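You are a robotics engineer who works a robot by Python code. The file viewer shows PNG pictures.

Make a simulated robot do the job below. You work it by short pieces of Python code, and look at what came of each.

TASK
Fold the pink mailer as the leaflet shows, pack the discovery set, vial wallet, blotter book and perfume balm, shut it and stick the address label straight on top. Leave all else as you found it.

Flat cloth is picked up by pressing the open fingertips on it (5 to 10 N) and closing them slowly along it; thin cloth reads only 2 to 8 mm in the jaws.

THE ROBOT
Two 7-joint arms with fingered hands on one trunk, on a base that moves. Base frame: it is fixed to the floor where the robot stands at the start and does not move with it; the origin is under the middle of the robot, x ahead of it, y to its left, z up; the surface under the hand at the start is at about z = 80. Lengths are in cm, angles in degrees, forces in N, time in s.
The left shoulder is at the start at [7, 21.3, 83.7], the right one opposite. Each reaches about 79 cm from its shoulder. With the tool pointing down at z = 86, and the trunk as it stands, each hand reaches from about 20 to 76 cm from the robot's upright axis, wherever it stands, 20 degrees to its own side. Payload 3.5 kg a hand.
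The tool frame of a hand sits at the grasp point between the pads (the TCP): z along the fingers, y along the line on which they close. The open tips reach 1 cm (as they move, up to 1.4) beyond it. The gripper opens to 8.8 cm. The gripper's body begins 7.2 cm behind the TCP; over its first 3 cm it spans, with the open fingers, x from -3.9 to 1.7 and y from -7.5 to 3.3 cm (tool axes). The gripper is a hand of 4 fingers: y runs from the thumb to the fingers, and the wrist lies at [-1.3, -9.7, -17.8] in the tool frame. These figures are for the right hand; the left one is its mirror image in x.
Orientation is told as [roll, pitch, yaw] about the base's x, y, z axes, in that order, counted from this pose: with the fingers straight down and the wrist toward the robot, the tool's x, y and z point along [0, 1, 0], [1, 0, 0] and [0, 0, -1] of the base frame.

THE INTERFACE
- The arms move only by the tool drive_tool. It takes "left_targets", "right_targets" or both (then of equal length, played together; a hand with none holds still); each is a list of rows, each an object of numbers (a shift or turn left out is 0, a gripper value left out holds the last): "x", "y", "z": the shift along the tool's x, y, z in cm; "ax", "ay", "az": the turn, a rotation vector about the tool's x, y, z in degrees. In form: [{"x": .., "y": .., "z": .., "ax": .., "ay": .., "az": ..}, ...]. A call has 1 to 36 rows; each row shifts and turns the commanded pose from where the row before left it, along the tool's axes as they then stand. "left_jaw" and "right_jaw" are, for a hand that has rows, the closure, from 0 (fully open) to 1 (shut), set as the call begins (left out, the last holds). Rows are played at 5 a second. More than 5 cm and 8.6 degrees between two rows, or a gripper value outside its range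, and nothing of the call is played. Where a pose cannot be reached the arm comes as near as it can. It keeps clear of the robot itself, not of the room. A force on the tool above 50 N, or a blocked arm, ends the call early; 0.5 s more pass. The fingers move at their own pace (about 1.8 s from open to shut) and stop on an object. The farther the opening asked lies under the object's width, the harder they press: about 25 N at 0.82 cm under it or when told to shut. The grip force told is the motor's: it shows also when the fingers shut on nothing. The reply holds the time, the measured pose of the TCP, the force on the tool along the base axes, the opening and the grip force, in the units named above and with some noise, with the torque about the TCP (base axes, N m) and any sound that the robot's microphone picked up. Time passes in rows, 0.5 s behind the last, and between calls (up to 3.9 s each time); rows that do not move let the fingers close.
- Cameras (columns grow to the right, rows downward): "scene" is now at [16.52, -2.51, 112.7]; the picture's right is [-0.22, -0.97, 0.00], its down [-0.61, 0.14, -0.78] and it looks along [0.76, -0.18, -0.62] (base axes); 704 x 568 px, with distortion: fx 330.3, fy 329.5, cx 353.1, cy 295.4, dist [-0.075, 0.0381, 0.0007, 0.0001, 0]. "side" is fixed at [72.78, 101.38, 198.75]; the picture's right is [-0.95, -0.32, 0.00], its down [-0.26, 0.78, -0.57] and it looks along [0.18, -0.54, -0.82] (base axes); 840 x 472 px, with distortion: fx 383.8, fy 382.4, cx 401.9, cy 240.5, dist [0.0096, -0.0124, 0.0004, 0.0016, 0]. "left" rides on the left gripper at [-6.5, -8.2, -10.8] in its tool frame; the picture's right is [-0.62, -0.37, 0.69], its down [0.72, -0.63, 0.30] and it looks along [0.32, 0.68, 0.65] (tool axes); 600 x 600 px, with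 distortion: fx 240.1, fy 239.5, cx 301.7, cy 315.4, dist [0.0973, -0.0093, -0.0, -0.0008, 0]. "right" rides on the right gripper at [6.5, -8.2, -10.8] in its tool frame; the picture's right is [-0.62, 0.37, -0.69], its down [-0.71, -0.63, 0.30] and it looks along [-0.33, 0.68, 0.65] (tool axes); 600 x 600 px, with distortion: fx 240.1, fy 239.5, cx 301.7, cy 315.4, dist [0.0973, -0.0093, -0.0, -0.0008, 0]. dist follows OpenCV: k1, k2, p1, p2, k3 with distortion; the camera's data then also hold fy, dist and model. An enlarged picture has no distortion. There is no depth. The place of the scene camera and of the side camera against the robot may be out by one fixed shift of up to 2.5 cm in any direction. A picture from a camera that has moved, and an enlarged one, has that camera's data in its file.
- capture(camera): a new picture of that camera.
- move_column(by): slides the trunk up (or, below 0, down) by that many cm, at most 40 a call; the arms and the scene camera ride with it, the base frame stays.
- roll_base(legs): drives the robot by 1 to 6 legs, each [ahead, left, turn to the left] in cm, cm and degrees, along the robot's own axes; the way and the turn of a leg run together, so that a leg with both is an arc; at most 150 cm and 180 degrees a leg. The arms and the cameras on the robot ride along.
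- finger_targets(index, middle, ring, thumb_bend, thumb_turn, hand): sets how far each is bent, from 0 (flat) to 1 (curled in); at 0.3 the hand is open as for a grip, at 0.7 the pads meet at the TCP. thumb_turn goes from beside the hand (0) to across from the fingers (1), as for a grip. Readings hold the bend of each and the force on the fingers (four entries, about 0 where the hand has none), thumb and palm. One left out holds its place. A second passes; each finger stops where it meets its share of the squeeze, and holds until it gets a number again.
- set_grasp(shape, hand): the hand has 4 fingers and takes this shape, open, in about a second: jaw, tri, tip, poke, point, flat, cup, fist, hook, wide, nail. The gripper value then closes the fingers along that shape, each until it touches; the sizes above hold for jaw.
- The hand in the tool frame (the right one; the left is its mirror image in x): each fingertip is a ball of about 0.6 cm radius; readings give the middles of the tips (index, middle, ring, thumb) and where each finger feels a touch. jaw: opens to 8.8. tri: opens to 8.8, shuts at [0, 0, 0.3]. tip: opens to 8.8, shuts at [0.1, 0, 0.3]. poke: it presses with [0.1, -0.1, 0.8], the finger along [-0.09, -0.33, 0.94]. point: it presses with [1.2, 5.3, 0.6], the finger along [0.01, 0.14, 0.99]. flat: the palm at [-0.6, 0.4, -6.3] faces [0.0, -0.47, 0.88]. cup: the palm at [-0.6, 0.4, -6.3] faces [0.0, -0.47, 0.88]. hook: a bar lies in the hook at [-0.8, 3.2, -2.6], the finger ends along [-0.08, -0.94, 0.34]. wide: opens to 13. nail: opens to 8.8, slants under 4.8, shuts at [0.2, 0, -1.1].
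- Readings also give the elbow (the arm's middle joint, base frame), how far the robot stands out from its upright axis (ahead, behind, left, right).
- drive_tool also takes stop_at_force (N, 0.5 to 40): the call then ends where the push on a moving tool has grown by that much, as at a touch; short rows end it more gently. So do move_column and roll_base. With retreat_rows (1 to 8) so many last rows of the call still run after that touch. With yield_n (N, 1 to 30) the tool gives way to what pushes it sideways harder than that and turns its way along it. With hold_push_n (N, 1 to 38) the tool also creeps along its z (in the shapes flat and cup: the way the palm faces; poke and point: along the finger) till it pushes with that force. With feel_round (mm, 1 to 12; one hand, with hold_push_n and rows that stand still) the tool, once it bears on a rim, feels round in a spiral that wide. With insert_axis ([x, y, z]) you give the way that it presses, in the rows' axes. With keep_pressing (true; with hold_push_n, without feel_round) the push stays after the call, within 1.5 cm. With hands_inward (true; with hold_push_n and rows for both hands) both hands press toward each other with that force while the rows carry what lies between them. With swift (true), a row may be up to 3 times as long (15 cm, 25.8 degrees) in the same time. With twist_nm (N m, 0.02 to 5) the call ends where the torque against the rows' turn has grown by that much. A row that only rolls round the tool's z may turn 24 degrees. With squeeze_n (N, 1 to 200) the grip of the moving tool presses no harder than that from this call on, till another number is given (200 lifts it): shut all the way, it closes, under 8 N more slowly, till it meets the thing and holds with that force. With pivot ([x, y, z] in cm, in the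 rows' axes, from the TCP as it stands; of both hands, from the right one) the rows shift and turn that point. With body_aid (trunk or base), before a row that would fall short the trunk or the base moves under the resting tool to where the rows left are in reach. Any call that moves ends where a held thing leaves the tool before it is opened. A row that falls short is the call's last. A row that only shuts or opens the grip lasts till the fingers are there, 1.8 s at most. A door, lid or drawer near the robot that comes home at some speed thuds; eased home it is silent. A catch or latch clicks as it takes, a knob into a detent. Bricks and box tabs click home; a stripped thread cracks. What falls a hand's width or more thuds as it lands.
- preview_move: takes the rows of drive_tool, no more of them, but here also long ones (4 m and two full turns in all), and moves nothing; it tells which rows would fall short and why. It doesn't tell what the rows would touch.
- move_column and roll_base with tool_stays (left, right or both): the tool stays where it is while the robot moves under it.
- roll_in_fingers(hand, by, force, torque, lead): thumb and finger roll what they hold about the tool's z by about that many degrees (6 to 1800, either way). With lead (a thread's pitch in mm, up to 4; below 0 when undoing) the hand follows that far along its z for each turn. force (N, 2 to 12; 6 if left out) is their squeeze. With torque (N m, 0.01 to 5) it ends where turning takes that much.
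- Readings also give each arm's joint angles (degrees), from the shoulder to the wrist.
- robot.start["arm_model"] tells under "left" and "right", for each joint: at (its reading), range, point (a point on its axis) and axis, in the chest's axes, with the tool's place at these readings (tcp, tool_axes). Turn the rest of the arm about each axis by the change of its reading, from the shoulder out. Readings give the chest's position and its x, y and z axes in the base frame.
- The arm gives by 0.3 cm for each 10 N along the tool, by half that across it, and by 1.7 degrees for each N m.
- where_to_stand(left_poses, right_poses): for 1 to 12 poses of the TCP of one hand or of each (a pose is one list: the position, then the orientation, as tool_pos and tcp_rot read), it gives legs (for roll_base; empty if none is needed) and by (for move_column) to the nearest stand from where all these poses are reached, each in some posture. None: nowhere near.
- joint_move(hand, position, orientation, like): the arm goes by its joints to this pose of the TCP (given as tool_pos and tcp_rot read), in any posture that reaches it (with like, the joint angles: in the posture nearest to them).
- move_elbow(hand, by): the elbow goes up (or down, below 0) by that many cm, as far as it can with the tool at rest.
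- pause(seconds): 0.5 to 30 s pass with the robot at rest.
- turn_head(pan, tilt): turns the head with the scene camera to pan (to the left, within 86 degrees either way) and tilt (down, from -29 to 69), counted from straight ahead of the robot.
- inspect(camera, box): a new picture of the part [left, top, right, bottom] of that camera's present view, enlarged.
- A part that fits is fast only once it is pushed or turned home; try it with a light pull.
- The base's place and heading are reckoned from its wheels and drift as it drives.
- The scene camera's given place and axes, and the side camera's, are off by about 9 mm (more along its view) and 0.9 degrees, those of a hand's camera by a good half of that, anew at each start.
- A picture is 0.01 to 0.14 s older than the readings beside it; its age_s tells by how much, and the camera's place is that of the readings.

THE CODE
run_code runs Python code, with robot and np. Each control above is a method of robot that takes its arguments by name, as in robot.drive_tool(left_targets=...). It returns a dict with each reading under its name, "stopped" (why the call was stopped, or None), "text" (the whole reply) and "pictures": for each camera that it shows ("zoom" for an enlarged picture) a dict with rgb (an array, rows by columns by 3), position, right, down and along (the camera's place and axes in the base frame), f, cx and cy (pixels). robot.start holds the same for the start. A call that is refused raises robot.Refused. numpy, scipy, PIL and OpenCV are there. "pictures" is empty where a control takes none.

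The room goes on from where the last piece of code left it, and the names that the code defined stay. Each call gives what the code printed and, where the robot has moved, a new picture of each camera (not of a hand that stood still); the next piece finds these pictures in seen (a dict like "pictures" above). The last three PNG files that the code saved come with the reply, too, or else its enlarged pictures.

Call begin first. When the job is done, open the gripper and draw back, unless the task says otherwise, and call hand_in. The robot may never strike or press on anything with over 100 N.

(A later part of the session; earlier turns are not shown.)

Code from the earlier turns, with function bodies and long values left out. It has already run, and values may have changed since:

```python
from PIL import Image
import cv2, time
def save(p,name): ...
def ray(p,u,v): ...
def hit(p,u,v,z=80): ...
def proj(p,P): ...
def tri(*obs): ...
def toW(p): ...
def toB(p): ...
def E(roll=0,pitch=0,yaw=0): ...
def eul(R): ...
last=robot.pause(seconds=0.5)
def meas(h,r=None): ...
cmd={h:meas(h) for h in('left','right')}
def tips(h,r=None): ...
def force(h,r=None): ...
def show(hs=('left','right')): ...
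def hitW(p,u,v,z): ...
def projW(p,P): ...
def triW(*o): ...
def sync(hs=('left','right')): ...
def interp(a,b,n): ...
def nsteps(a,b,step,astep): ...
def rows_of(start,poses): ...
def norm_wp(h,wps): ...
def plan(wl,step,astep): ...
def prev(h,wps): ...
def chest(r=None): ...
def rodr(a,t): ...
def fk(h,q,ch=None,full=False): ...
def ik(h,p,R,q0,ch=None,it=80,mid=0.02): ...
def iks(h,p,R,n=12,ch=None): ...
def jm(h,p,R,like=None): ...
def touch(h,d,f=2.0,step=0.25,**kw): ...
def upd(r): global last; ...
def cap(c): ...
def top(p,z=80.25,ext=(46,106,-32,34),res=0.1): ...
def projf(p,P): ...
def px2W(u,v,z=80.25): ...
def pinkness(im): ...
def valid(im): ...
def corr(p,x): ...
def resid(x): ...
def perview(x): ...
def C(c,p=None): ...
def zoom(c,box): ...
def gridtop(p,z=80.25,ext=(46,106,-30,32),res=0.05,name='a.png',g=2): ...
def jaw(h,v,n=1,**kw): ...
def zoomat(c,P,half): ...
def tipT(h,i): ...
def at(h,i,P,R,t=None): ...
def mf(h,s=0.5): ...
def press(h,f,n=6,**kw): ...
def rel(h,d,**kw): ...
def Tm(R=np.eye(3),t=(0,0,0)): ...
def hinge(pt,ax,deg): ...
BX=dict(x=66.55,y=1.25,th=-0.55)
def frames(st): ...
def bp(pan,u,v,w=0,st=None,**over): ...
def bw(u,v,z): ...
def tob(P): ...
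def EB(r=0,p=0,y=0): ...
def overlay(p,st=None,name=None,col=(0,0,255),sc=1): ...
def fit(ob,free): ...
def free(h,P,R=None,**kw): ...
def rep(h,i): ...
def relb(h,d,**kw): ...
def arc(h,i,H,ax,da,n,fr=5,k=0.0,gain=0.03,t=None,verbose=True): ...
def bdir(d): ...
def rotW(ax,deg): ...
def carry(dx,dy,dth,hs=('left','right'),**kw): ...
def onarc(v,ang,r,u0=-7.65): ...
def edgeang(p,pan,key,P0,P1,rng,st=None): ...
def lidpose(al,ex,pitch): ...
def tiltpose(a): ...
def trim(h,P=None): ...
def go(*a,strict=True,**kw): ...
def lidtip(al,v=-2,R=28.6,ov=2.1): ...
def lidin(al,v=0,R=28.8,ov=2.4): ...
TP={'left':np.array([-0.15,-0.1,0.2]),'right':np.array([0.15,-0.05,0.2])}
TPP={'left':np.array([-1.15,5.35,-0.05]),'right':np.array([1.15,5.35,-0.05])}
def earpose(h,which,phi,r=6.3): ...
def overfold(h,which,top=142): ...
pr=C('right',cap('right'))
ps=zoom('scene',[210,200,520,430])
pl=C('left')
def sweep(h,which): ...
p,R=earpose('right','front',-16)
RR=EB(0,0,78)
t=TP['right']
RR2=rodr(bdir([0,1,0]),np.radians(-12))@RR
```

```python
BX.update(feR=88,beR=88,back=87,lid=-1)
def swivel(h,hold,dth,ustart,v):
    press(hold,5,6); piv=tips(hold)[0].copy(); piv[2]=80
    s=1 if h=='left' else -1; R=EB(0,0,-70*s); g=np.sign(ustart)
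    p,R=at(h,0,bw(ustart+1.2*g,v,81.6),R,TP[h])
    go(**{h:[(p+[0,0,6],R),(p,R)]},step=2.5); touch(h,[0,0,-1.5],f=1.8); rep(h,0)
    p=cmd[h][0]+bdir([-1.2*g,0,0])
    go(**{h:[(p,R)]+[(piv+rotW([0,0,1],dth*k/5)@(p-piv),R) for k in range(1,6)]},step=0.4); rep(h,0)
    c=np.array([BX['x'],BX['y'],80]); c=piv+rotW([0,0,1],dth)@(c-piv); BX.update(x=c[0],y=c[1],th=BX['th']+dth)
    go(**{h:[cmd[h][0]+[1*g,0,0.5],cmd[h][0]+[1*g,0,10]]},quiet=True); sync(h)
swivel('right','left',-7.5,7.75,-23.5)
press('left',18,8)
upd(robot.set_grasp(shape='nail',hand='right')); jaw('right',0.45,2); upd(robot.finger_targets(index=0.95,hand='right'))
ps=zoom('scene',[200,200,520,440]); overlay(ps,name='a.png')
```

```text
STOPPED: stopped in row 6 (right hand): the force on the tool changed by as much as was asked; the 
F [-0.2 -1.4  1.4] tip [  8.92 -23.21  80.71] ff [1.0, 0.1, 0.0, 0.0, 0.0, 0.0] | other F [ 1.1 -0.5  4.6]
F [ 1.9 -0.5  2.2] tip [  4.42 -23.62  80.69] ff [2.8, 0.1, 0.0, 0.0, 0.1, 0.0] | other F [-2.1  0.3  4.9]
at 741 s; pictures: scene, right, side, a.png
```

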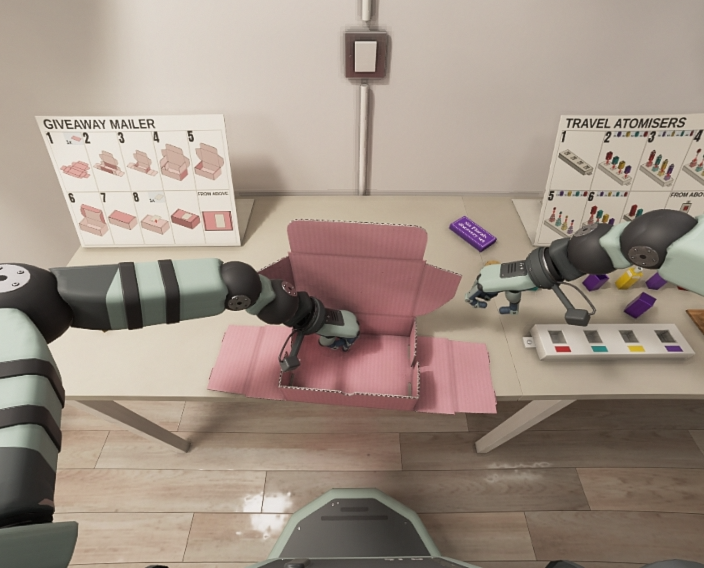

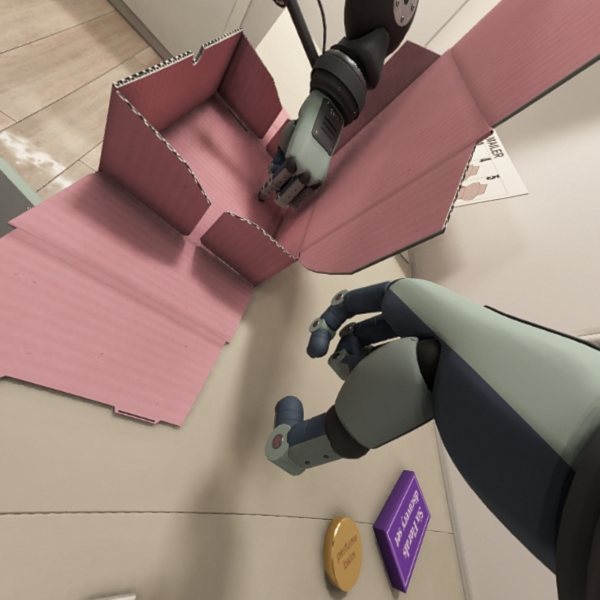

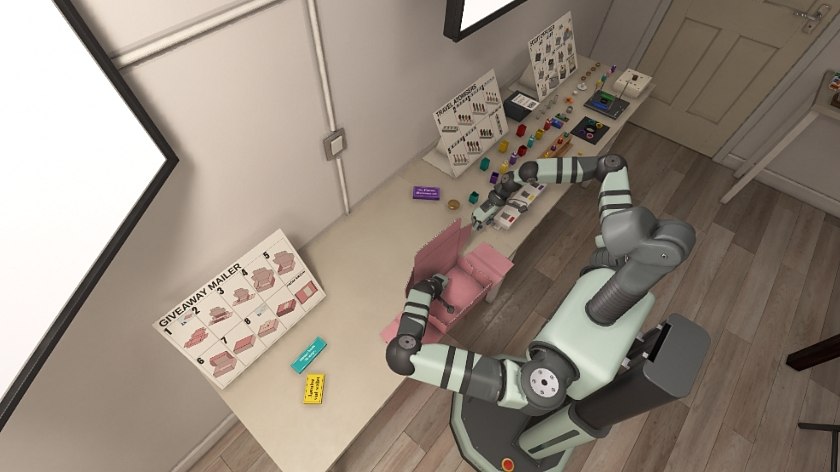

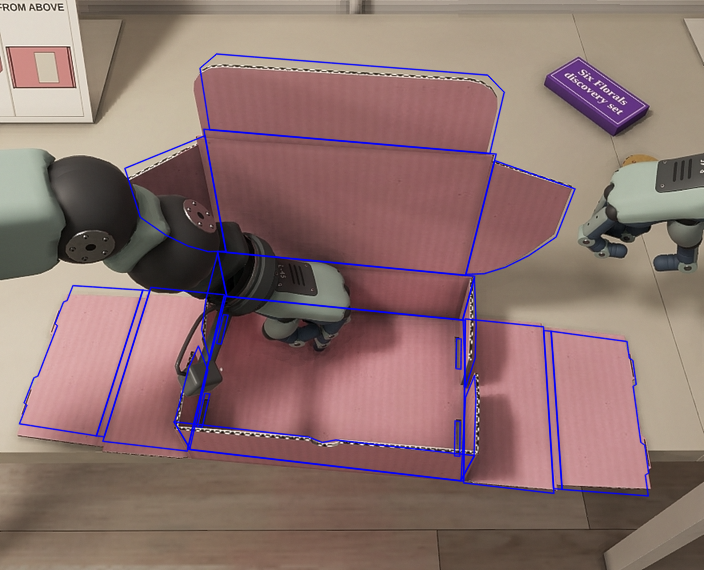

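```python
pr=C('right');pl=C('left',cap('left'))
fit([(ps,'inR',-7.12,-27,(648,488)),(ps,'inR',7.12,-27,(626,338)),(ps,'inL',7.12,27,(70,295)),(ps,'inL',-7.12,27,(18,435)),(pr,'inR',7.12,-27,(181,426)),(pr,'sideR',7.8,-19.25,(229,343)),(pr,'sideR',-7.8,-19.25,(9,224))],['x','y','th'])
Rr=EB(0,-25,40); tt=np.array([0,-3.05,-1.1])
go(right=[at('right',3,bw(-5,-25,90),Rr,tt),at('right',3,bw(-11.5,-25,86),Rr,tt),at('right',3,bw(-11.5,-25.5,78.9),Rr,tt),at('right',3,bw(-6.6,-22.3,78.9),Rr,tt)],step=1.6); rep('right',3); print(tips('right')[3],last['right_joint angles'])
HS=bw(0,-11.8,80.1); axs=bdir([-1,0,0])
arc('right',3,HS,axs,7,8,fr=None,k=0.4)
```

```text
{'x': 53.24, 'y': 0.77, 'th': -5.4} res [ 0.19  0.14 -0.18 -0.21 -0.23 -0.13 -0.03 -0.01 -0.11  0.1  -0.01  0.08 -0.   -0.02]
>> right hand out of reach, approached as far as the arm can: row 8 (row 8: joint 4 at its end (1 is at the shoulder); short by 1.7 cm and 0.0 degrees)
Traceback (most recent call last):
  File "code77", line 5, in <module>
    go(right=[at('right',3,bw(-5,-25,90),Rr,tt),at('right',3,bw(-11.5,-25,86),Rr,tt),at('right',3,bw(-11.5,-25.5,78.9),Rr,tt),at('right',3,bw(-6.6,-22.3,78.9),Rr,tt)],step=1.6); rep('right',3); print(tips('right')[3],last['right_joint angles'])
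    ~~^^^^^^^^^^^^^^^^^^^^^^^^^^^^^^^^^^^^^^^^^^^^^^^^^^^^^^^^^^^^^^^^^^^^^^^^^^^^^^^^^^^^^^^^^^^^^^^^^^^^^^^^^^^^^^^^^^^^^^^^^^^^^^^^^^^^^^^^^^^^^^^^^^^^^^^^^^^^^^^^^^^^^^^^^^
  File "code49", line 5, in go
    if strict and ('out of reach' in r['text'] or (r['stopped'] and 'stop_at_force' not in kw)): raise RuntimeError('move fell short')
                                                                                                 ^^^^^^^^^^^^^^^^^^^^^^^^^^^^^^^^^^^^^
RuntimeError: move fell short
at 743 s; pictures: scene, right, side
```

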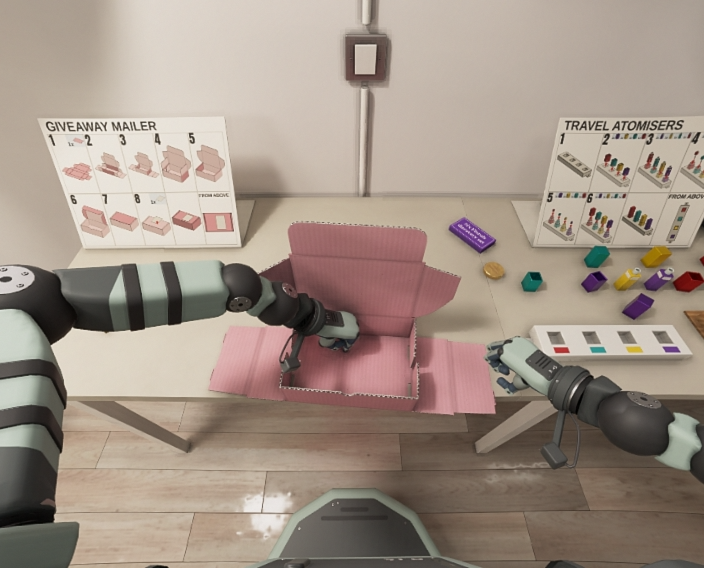

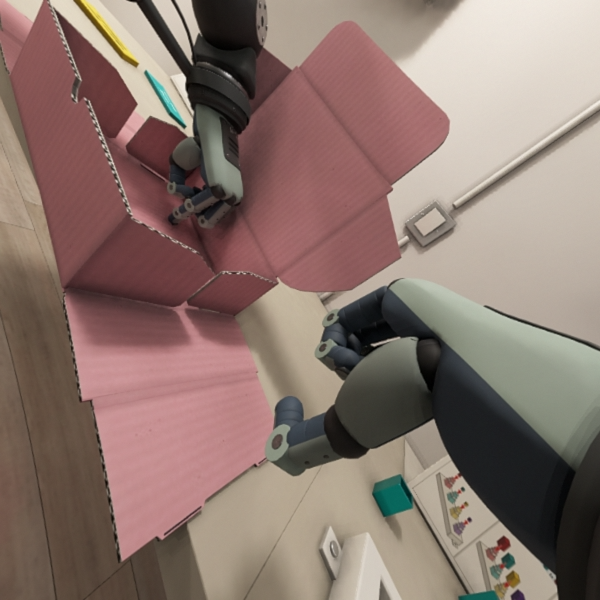

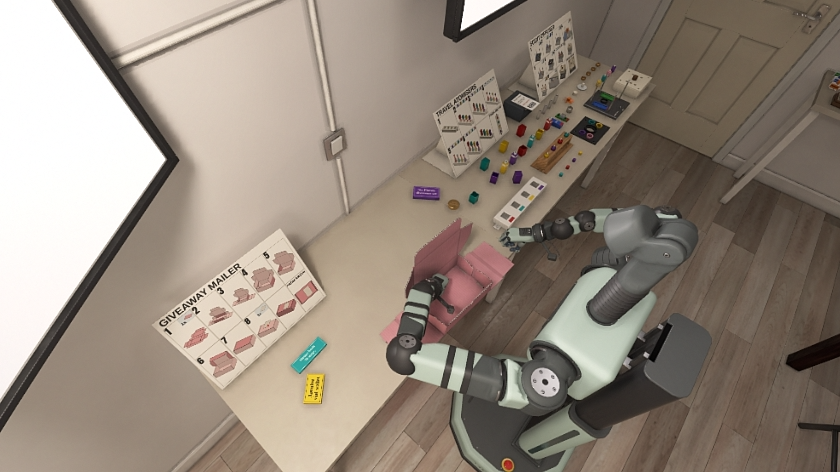

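```python
relb('right',[3,0,4])
upd(robot.roll_base(legs=[[-8,0,0]],tool_stays='left')); sync('right'); rep('left',0); print(tob(tips('right')[3]))
go(right=[at('right',3,bw(-11.5,-25,87),Rr,tt),at('right',3,bw(-11.5,-25.5,78.9),Rr,tt),at('right',3,bw(-6.5,-22.3,78.9),Rr,tt)],step=1.6); rep('right',3); print(tips('right')[3],last['right_joint angles'])
HS=bw(0,-11.8,80.1); axs=bdir([-1,0,0])
arc('right',3,HS,axs,7,8,fr=None,k=0.4)
```

```text
F [-3.4 -1.  18. ] tip [ 3.24  1.79 80.9 ] ff [18.0, 0.0, 0.1, 0.0, 0.0, 0.0] | other F [-0.4  0.6 -0.5]
[ -9.67 -25.54  93.77]
F [-0.8 -0.8  0.6] tip [ -6.45 -22.2   78.6 ] ff [0.1, 0.1, 0.1, 0.0, 1.0, 0.0] | other F [-3.  -0.6 17.8]
[ 44.73 -20.73  78.6 ] [94.8, 62.5, 24.9, 121.0, -34.7, 19.0, -108.4]
tip [ -6.54 -22.32  80.02] r 10.52 Fr 1.3 Ft -0.5 oth [-3.1 -1.6 17.6]
tip [ -6.53 -22.22  81.24] r 10.48 Fr -0.4 Ft -0.9 oth [-3.9 -1.3 18.5]
tip [ -6.47 -22.01  82.67] r 10.53 Fr -1.1 Ft -0.7 oth [-4.  -1.4 18.3]
tip [ -6.52 -21.58  83.75] r 10.44 Fr -1.4 Ft -1.8 oth [-4.2 -1.3 17.6]
tip [ -6.48 -21.18  84.93] r 10.55 Fr -0.4 Ft -1.7 oth [-2.6 -0.5 18.6]
tip [ -6.43 -20.41  86.03] r 10.45 Fr 0.2 Ft -0.5 oth [-2.4 -1.5 18.6]
tip [ -6.56 -19.7   87.05] r 10.52 Fr -0.6 Ft -1.2 oth [-2.4 -0.5 18.4]
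tip [ -6.45 -18.77  88.11] r 10.62 Fr -0.8 Ft -0.9 oth [-3.4 -0.9 18.3]
at 761 s; pictures: scene, right, side
```

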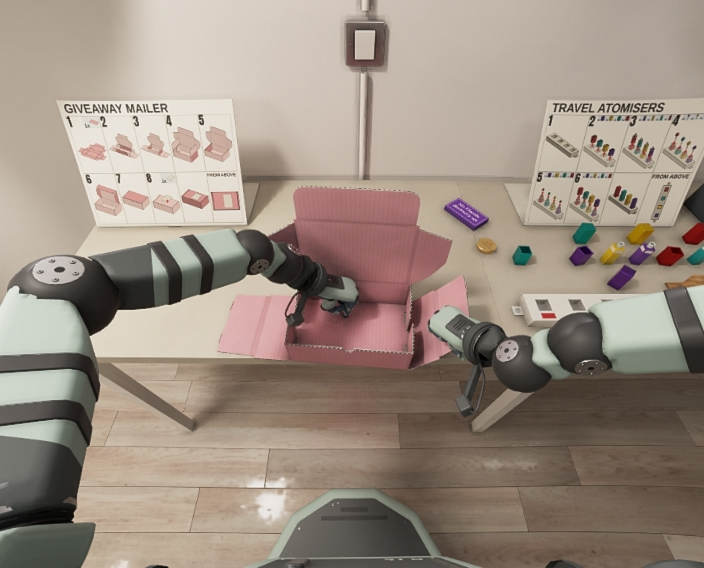

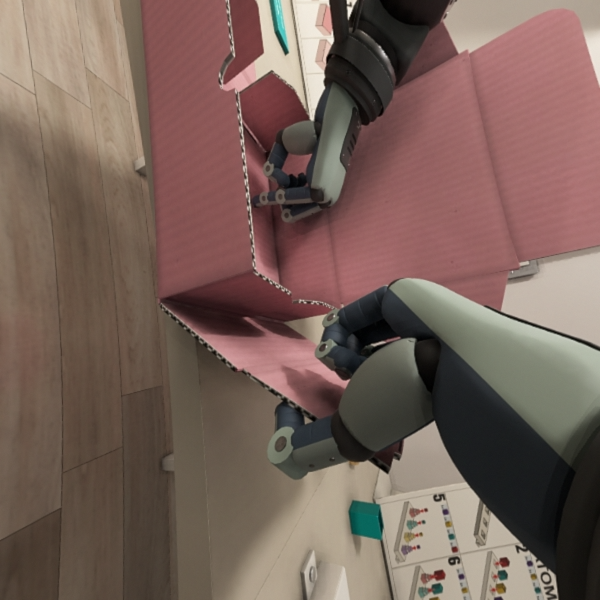

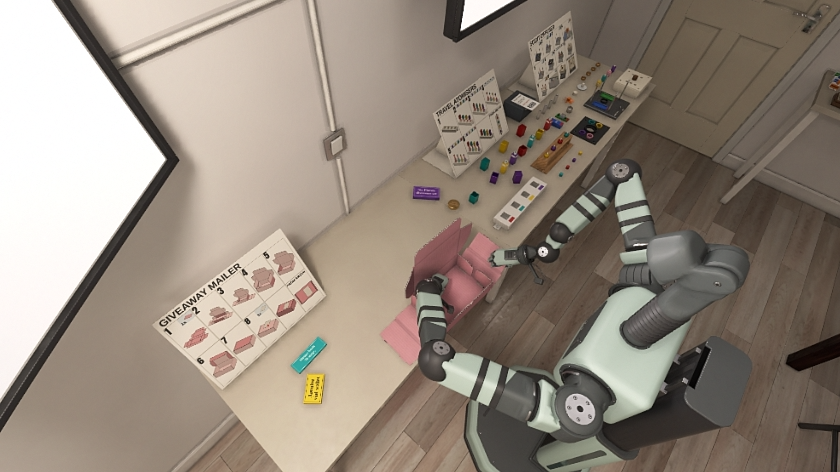

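```python
arc('right',3,HS,axs,7,3,fr=None,k=0.8)
arc('right',3,HS,axs,-11,4,fr=None,k=0.5,verbose=False)
relb('right',[-4,-3,0],step=1.5)
go(right=[(bw(-6,-29,96),EB(0,0,75))])
BX.update(sideR=42,brR=2,inR=2)
pr=C('right',cap('right')); ps=zoom('scene',[250,180,500,390]); 
Image.fromarray(np.hstack([cv2.resize(overlay(pr),(570,570)),overlay(ps)[:570]])).save('a.png')
```

```text
tip [ -6.47 -17.86  88.72] r 10.53 Fr -0.6 Ft -1.1 oth [-1.9 -1.  18.7]
tip [ -6.49 -16.76  89.58] r 10.70 Fr 0.4 Ft -1.0 oth [-3.3 -0.4 18.4]
tip [ -6.47 -15.48  90.06] r 10.62 Fr 0.7 Ft -0.5 oth [-2.6 -1.1 18. ]
at 774 s; pictures: scene, right, side, a.png
```

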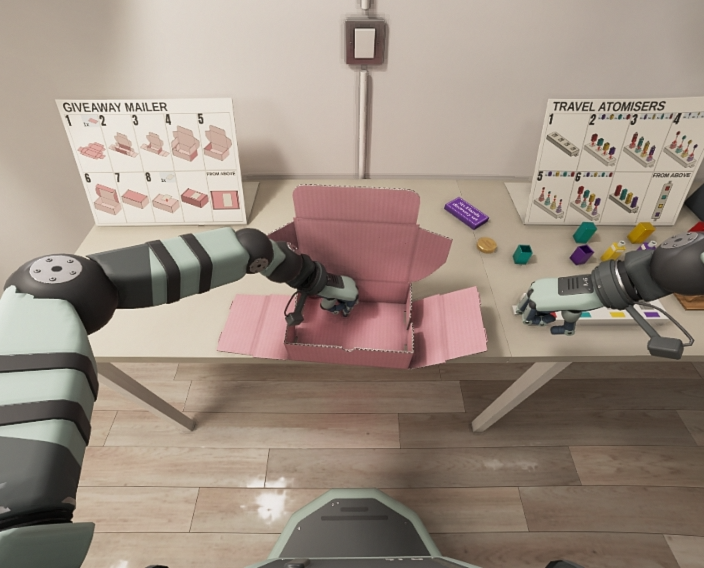

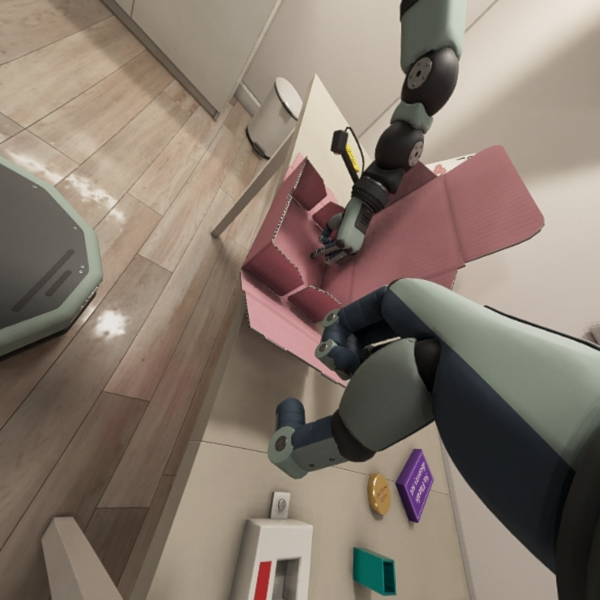

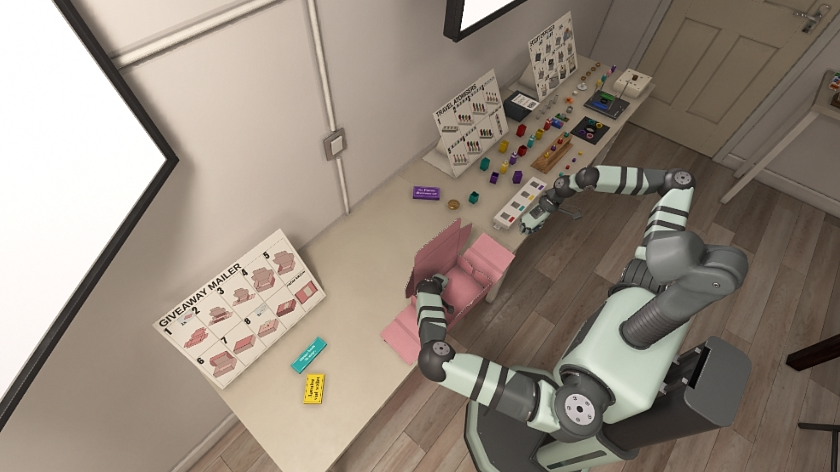

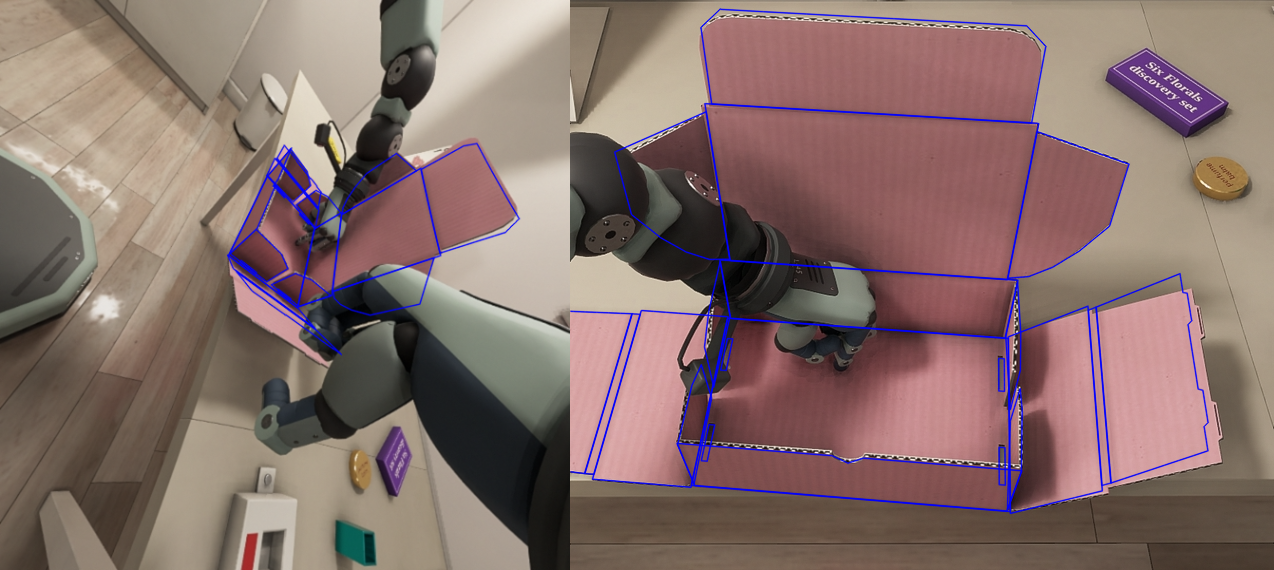

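```python
fit([(ps,'inR',-7.12,-27,(652,463)),(ps,'inR',7.12,-27,(621,289)),(ps,'sideR',7.8,-19.25,(520,306)),(ps,'sideR',-7.8,-19.25,(537,494))],['sideR','inR'])
upd(robot.set_grasp(shape='point',hand='right')); upd(robot.pause(seconds=1))
def sidetip(s,b,r=12.8,u=0):
    a=np.radians(b); return bw(u,s*(11.8+r*np.cos(a)+0.75*np.sin(a)),80.1+r*np.sin(a)-0.75*np.cos(a))
def sidepose(h,b):
    s=1 if h=='left' else -1
    return at(h,0,sidetip(s,b,r=np.interp(b,[30,60],[14.2,12.8]),u=-0.8),EB(0,np.interp(b,[30,90],[-18,-15]),-87*s),TPP[h])
p,R=sidepose('right',24)
go(right=[(p+bdir([0,-2.5,7]),R),(p+bdir([0,-2.5,1]),R)],step=2); rep('right',0); print(tips('right'))
for seg in((26,32,38,44,50),(57,64,71,78),(84,88,92,95)):
    r=go(right=[sidepose('right',b) for b in seg],step=1,hold=1,stop_at_force=4); rep('right',0)
    if r['stopped']: break
save(zoom('scene',[330,230,480,380]),'a.png')
```

```text
{'sideR': 38.69, 'inR': -8.47} res [-0.08  0.06  0.06 -0.04  0.02  0.2  -0.15 -0.09]
F [ 0.3 -0.3 -0.6] tip [ -0.72 -27.79  85.93] ff [0.0, 0.1, 0.0, 0.1, 0.0, 0.0] | other F [-2.2 -1.2 17.7]
[[ 49.91 -26.83  85.93]
 [ 50.85 -34.14  88.57]
 [ 52.03 -34.68  88.87]
 [ 49.07 -30.02  87.26]]
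F [ 0.3 -0.4  0.6] tip [ -0.99 -21.13  89.82] ff [0.3, 0.0, 0.0, 0.0, 0.0, 0.0] | other F [-2.4 -1.  18. ]
F [ 0.2 -0.7 -0.2] tip [ -0.89 -15.36  92.34] ff [0.8, 0.0, 0.0, 0.0, 0.1, 0.0] | other F [-2.2 -0.7 17.8]
F [ 0.6 -0.7 -0.9] tip [ -0.98 -11.46  92.85] ff [1.2, 0.0, 0.1, 0.0, 0.0, 0.0] | other F [-1.7 -0.5 19. ]
at 788 s; pictures: scene, right, side, a.png
```

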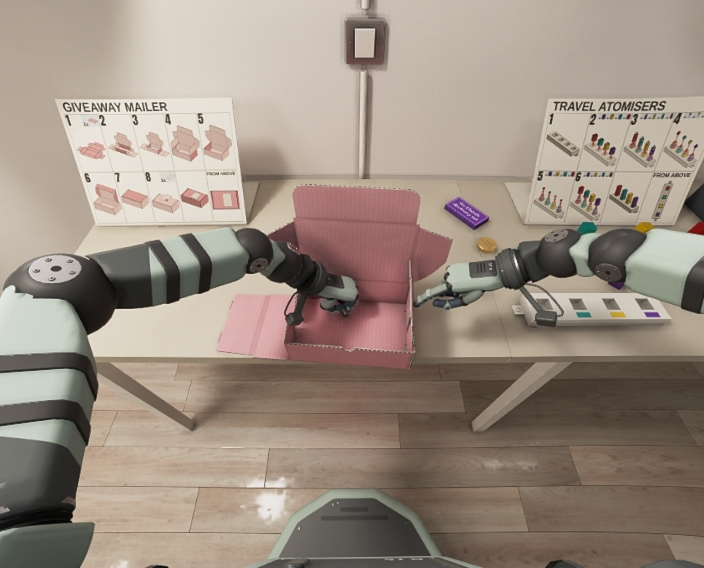

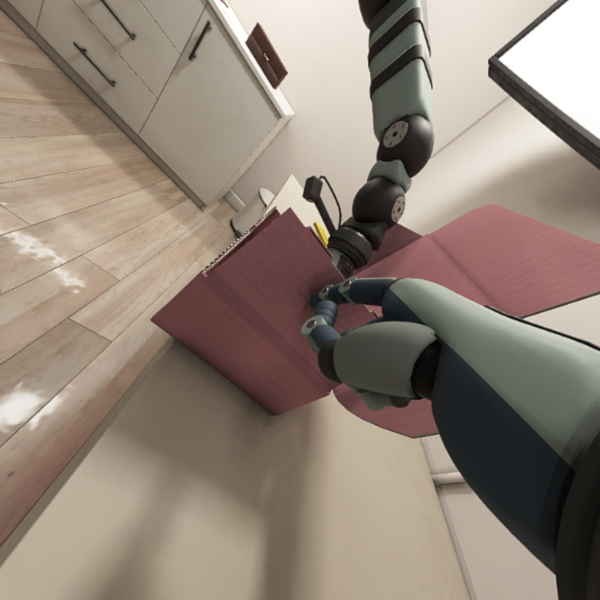

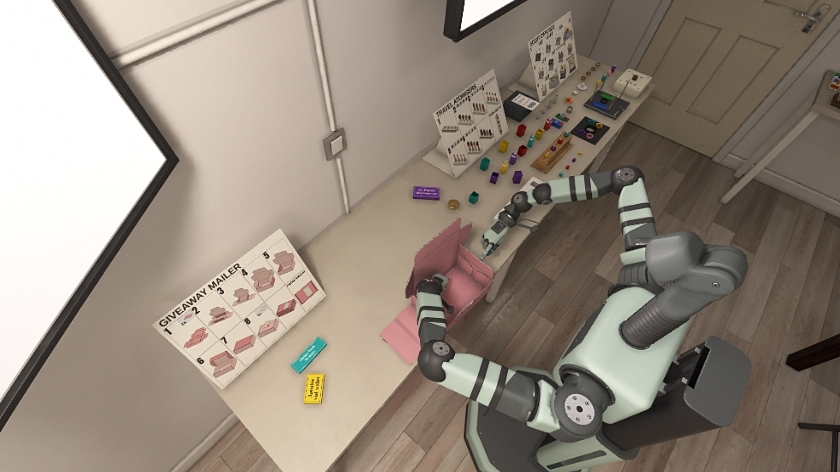

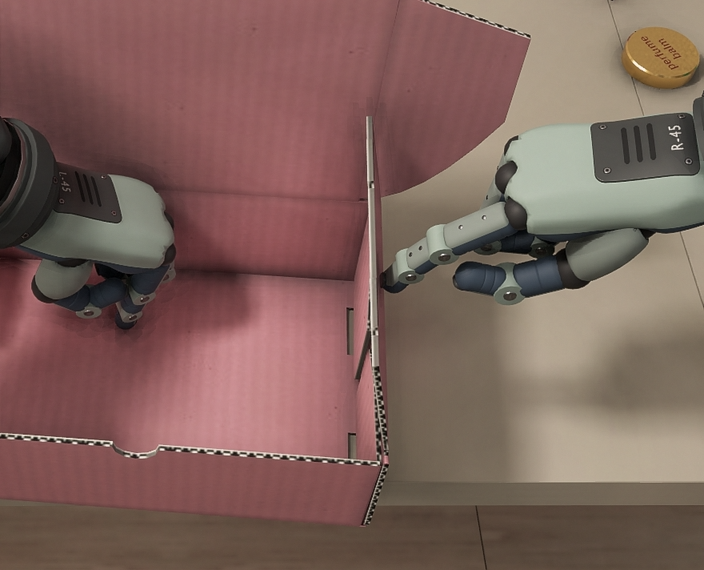

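```python
def rolltip(s,psi,r=5.0,u=-0.8):
    a=np.radians(psi); b=a/2
    hv=11.8-0.7*np.sin(b); hz=87.55+0.7*np.cos(b)
    return bw(u,s*(hv-r*np.sin(a)+0.75*np.cos(a)),hz+r*np.cos(a)+0.75*np.sin(a))
def rollpose(h,psi):
    s=1 if h=='left' else -1
    return at(h,0,rolltip(s,psi,r=np.interp(psi,[10,80,110],[4.7,4.8,4.3])),EB(0,np.interp(psi,[10,60,110],[-15,-8,10]),-87*s),TPP[h])
ims=[]
for seg in((18,26,34,42),(50,58,66,74),(82,90,97,104)):
    r=go(right=[rollpose('right',b) for b in seg],step=0.8,hold=1,stop_at_force=5); rep('right',0)
    ims.append(zoom('scene',[330,250,460,380])['rgb'])
    if r['stopped']: break
Image.fromarray(np.hstack(ims)).save('a.png')
```

```text
F [-0.3 -2.9  1.3] tip [-1.04 -8.97 92.24] ff [2.3, 0.0, 0.1, 0.1, 0.0, 0.0] | other F [-1.7 -0.9 19.6]
F [-1.3 -0.8  1.6] tip [-1.09 -7.05 90.19] ff [1.8, 0.1, 0.1, 0.0, 0.1, 0.0] | other F [-1.6 -1.1 19.6]
F [-0.5  0.8  2.9] tip [-0.98 -6.75 87.56] ff [2.1, 0.0, 0.0, 0.0, 0.1, 0.1] | other F [-2.9 -1.7 19.2]
at 792 s; pictures: scene, right, side
```

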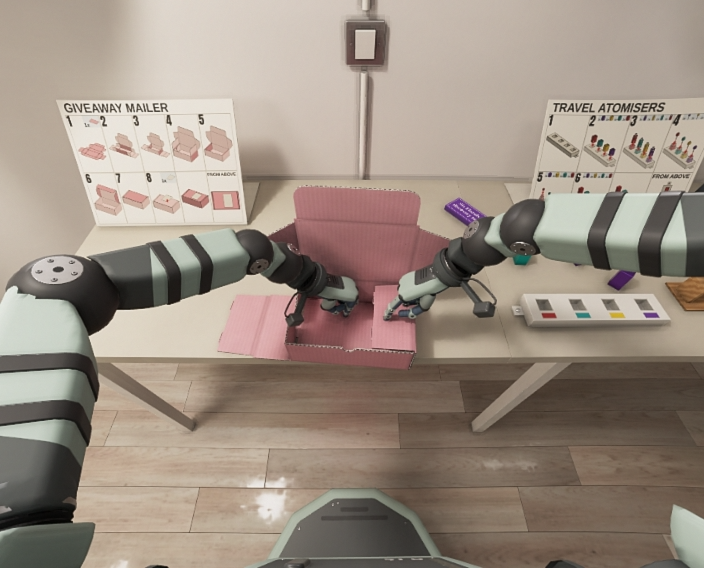

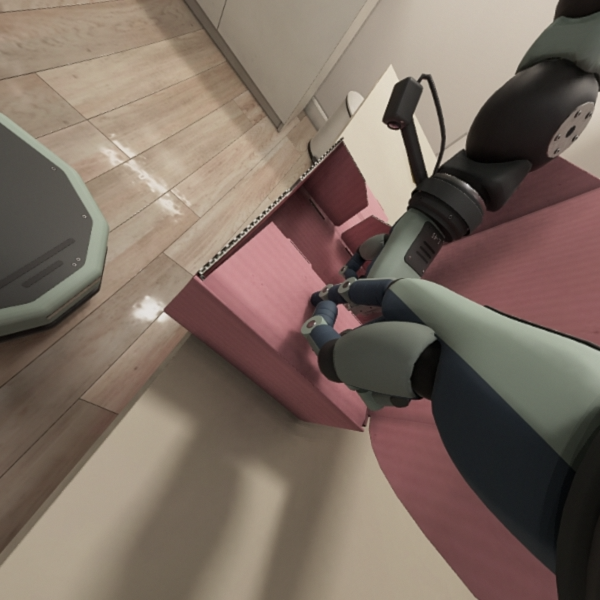

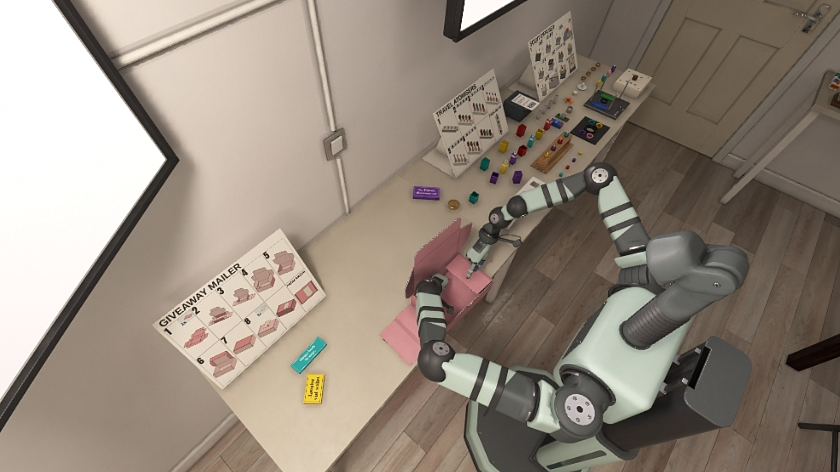

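```python
r=go(right=[rollpose('right',b) for b in (110,116)],step=0.5,hold=1,stop_at_force=5); rep('right',0)
a=zoom('scene',[330,250,460,380])['rgb']
R=EB(0,-12,87)
go(right=[rollpose('right',b) for b in (100,85,70)]+[at('right',0,bw(-0.8,-11,92.5),R,TPP['right']),at('right',0,bw(-0.8,-15,94),R,TPP['right']),at('right',0,bw(-0.8,-19,95),R,TPP['right']),at('right',0,bw(-1,-22,99),R,TPP['right'])],step=1)
upd(robot.set_grasp(shape='jaw',hand='right'))
BX.update(sideR=58,brR=40,inR=35)
pr=C('right',cap('right')); ps=zoom('scene',[330,230,480,380]); 
Image.fromarray(np.hstack([a,overlay(ps)])).save('a.png')
```

```text
F [0.4 2.  2.3] tip [-1.02 -7.03 86.77] ff [2.9, 0.0, 0.1, 0.0, 0.1, 0.0] | other F [-3.2 -1.2 20. ]
at 799 s; pictures: scene, right, side, a.png
```

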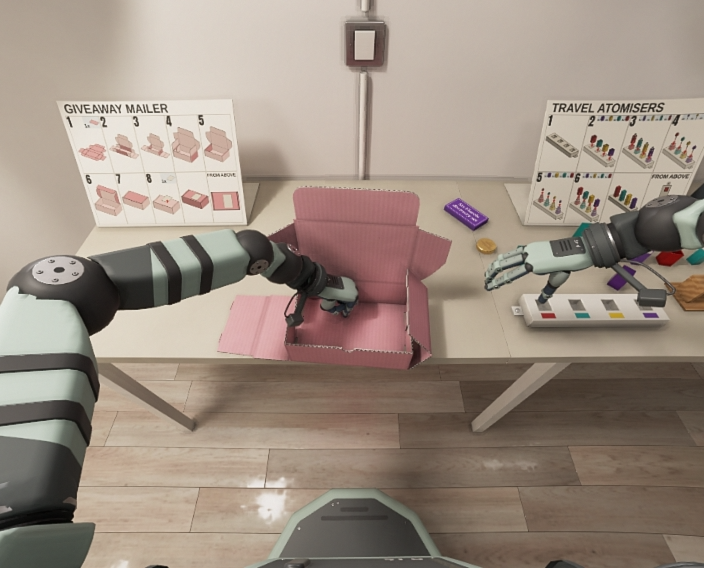

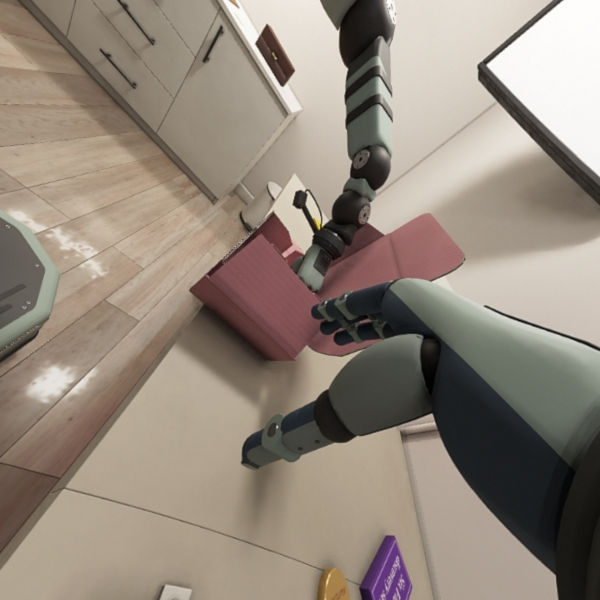

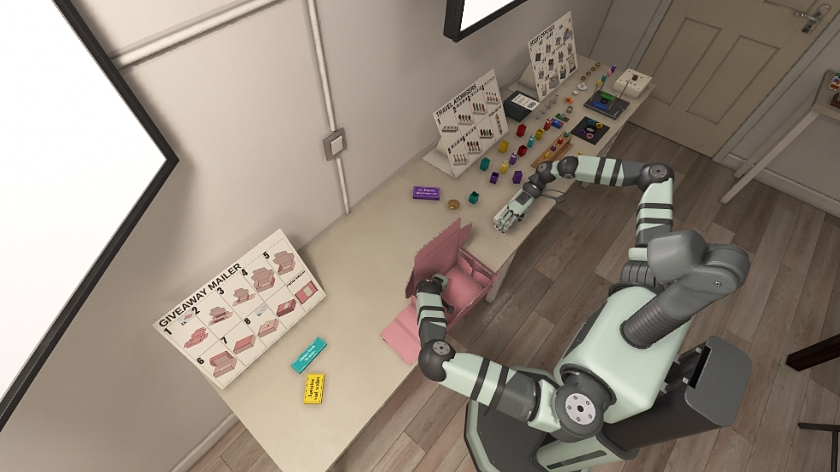

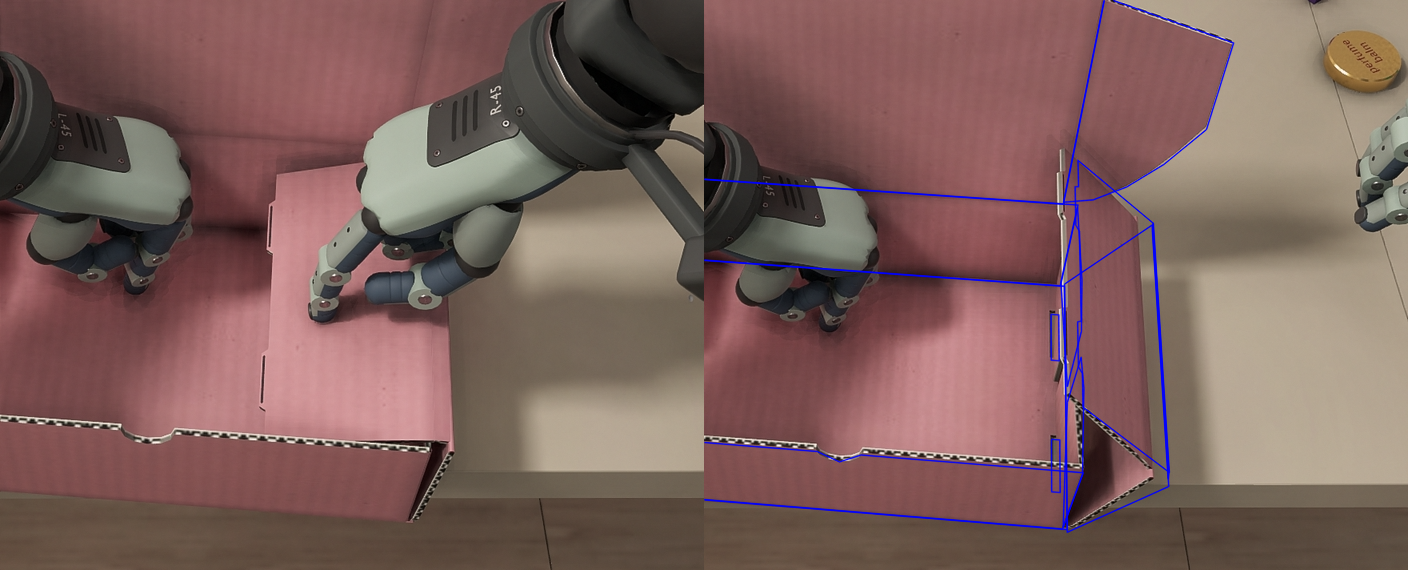

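```python
fit([(ps,'sideR',-7.8,-19.25,(449,478)),(ps,'inR',-7.12,-27,(363,395)),(ps,'inR',7.12,-27,(358,150))],['sideR','inR'])
def jpose(h,F,pitch,j):
    "fingertips (v,z) F, pitch, jaw value"
    s=1 if h=='left' else -1; R=EB(0,pitch,-90*s); y=5-4.38*j
    return (bw(-0.9,s*F[0],F[1])-R@np.array([0,y,0.25]),R)
def Fpsi(psi,r):
    a=np.radians(psi); b=a/2; hv=11.8-0.7*np.sin(b); hz=87.55+0.7*np.cos(b)
    return np.array([hv-r*np.sin(a)+0.72*np.cos(a),hz+r*np.cos(a)+0.72*np.sin(a)])
h='right'
go(right=[jpose(h,(15,96),-30,0),jpose(h,(13.2,92.6),-30,0)],step=1.5)
for seg in([((11.5,92.3),-30),((9.5,91.9),-30),(Fpsi(62,4.8),-30)],[(Fpsi(a,4.8),-28) for a in(72,82,92)]):
    r=go(right=[jpose(h,F,p,0) for F,p in seg],step=0.8,hold=1,stop_at_force=5); rep('right',1)
print([tob(t) for t in tips('right')])
save(zoom('scene',[330,250,480,380]),'a.png')
```

```text
{'sideR': 66.14, 'inR': 24.41} res [-0.12  0.1  -0.03  0.13  0.07  0.01]
F [-0.2  0.4  0.1] tip [ 0.03 -7.51 90.91] ff [0.1, 0.5, 0.0, 0.1, 0.0, 0.1] | other F [-1.7 -1.  19. ]
F [0.6 0.5 0.4] tip [-0.15 -6.39 88.49] ff [0.1, 0.7, 0.0, 0.0, 0.0, 0.1] | other F [-1.9 -1.2 20. ]
[array([-1.6 , -6.64, 88.53]), array([-0.15, -6.39, 88.49]), array([ 1.19, -6.61, 88.8 ]), array([ -1.08, -15.43,  83.9 ])]
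at 806 s; pictures: scene, right, side, a.png
```

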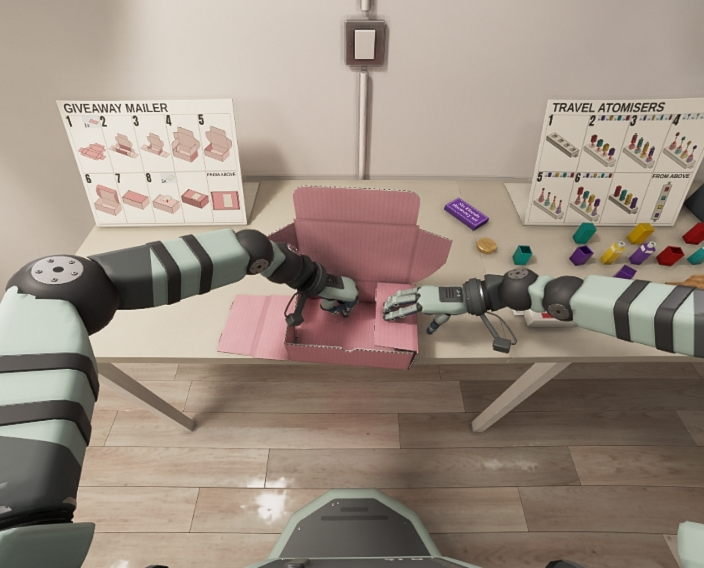

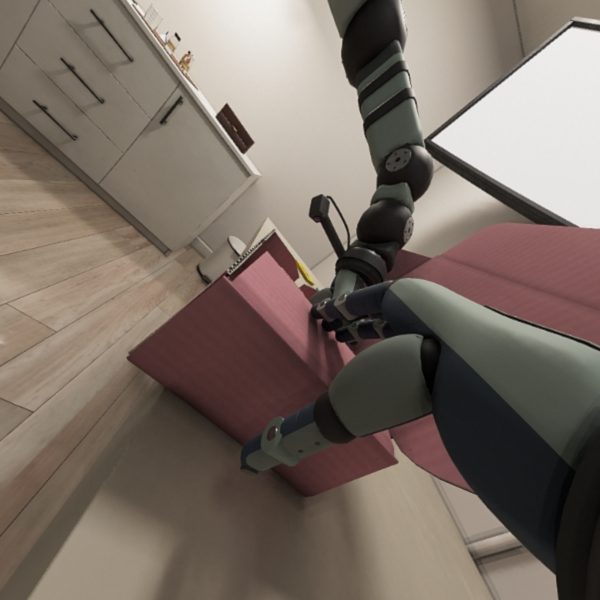

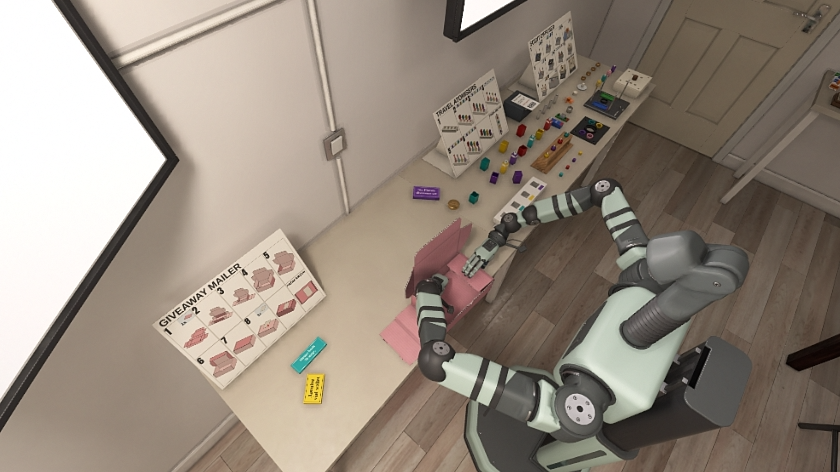

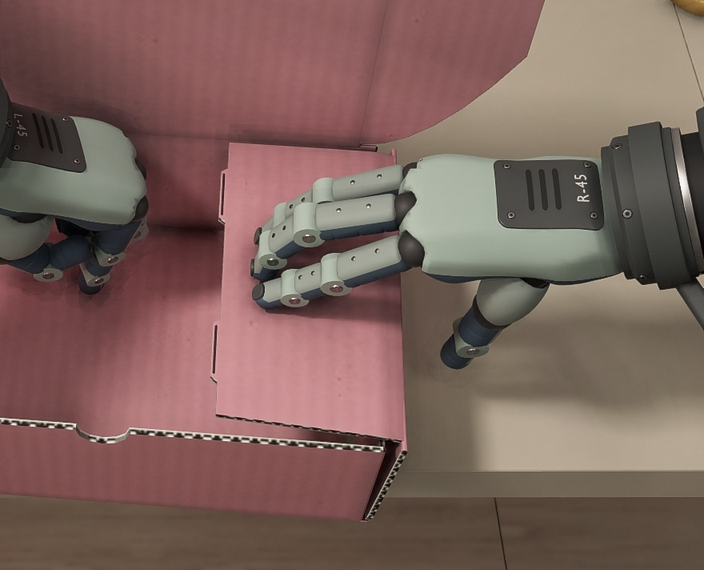

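```python
def twopt(h,F,T):
    d=np.array([T[0]-F[0],F[1]-T[1]]); j=(5-np.linalg.norm(d)/2)/4.38; pitch=-np.degrees(np.arctan2(d[1],d[0]))
    return jpose(h,F,pitch,j),j
def rollstep(h,psi,zt,tv=12.75,r=4.8):
    w,j=twopt(h,Fpsi(psi,r),(tv,zt)); 
    rr=go(**{h:[w],h+'_jaw':float(np.clip(j,0,1))},step=0.5,astep=3,hold=2,squeeze_n=22)
    t=tips(h); print(psi,'j %.2f'%j,'mid',tob(t[1]),'th',tob(t[3]),'ff',last[h+'_finger forces'],'F',force(h).round(1))
for psi,zt,tv in((92,84.6,14),(94,85,13.0),(103,84.9,12.8),(112,84.7,12.75),(122,84.4,12.75),(132,84.1,12.75),(142,83.8,12.75)):
    rollstep('right',psi,zt,tv)
save(zoomat('left',bw(0,-10,83),110),'a.png'); save(zoom('scene',[330,250,480,380]),'b.png')
```

```text
92 j 0.17 mid [ 0.04 -6.47 88.46] th [ -0.89 -13.81  84.47] ff [0.2, 0.7, 0.0, 0.0, 0.1, 0.1] F [ 0.4 -0.7  0.9]
94 j 0.30 mid [-0.03 -6.74 88.2 ] th [ -1.   -12.48  85.18] ff [0.8, 0.1, 0.1, 0.0, 1.1, 0.1] F [-1.4 -2.3  0.1]
103 j 0.35 mid [-0.02 -6.37 87.62] th [ -1.   -12.59  84.8 ] ff [0.7, 0.3, 0.0, 0.0, 0.0, 0.1] F [-0.2  0.   0.7]
112 j 0.39 mid [-0.15 -6.37 86.88] th [ -0.94 -12.8   84.76] ff [0.5, 0.6, 0.1, 0.0, 0.0, 0.0] F [0.2 0.4 1.7]
122 j 0.43 mid [-0.08 -6.74 85.78] th [ -1.02 -13.02  84.34] ff [0.9, 0.9, 0.1, 0.0, 0.1, 0.0] F [ 1.3 -0.2  1.9]
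132 j 0.49 mid [-0.14 -7.   85.04] th [ -0.92 -12.75  83.97] ff [0.9, 1.5, 0.1, 0.0, 0.0, 0.0] F [1.  2.5 1.9]
142 j 0.55 mid [-0.04 -7.74 84.36] th [ -0.97 -12.52  83.76] ff [1.8, 0.9, 0.1, 0.0, 1.6, 0.0] F [ 0.  -0.3  2.3]
at 814 s; pictures: scene, right, side, a.png, b.png
```

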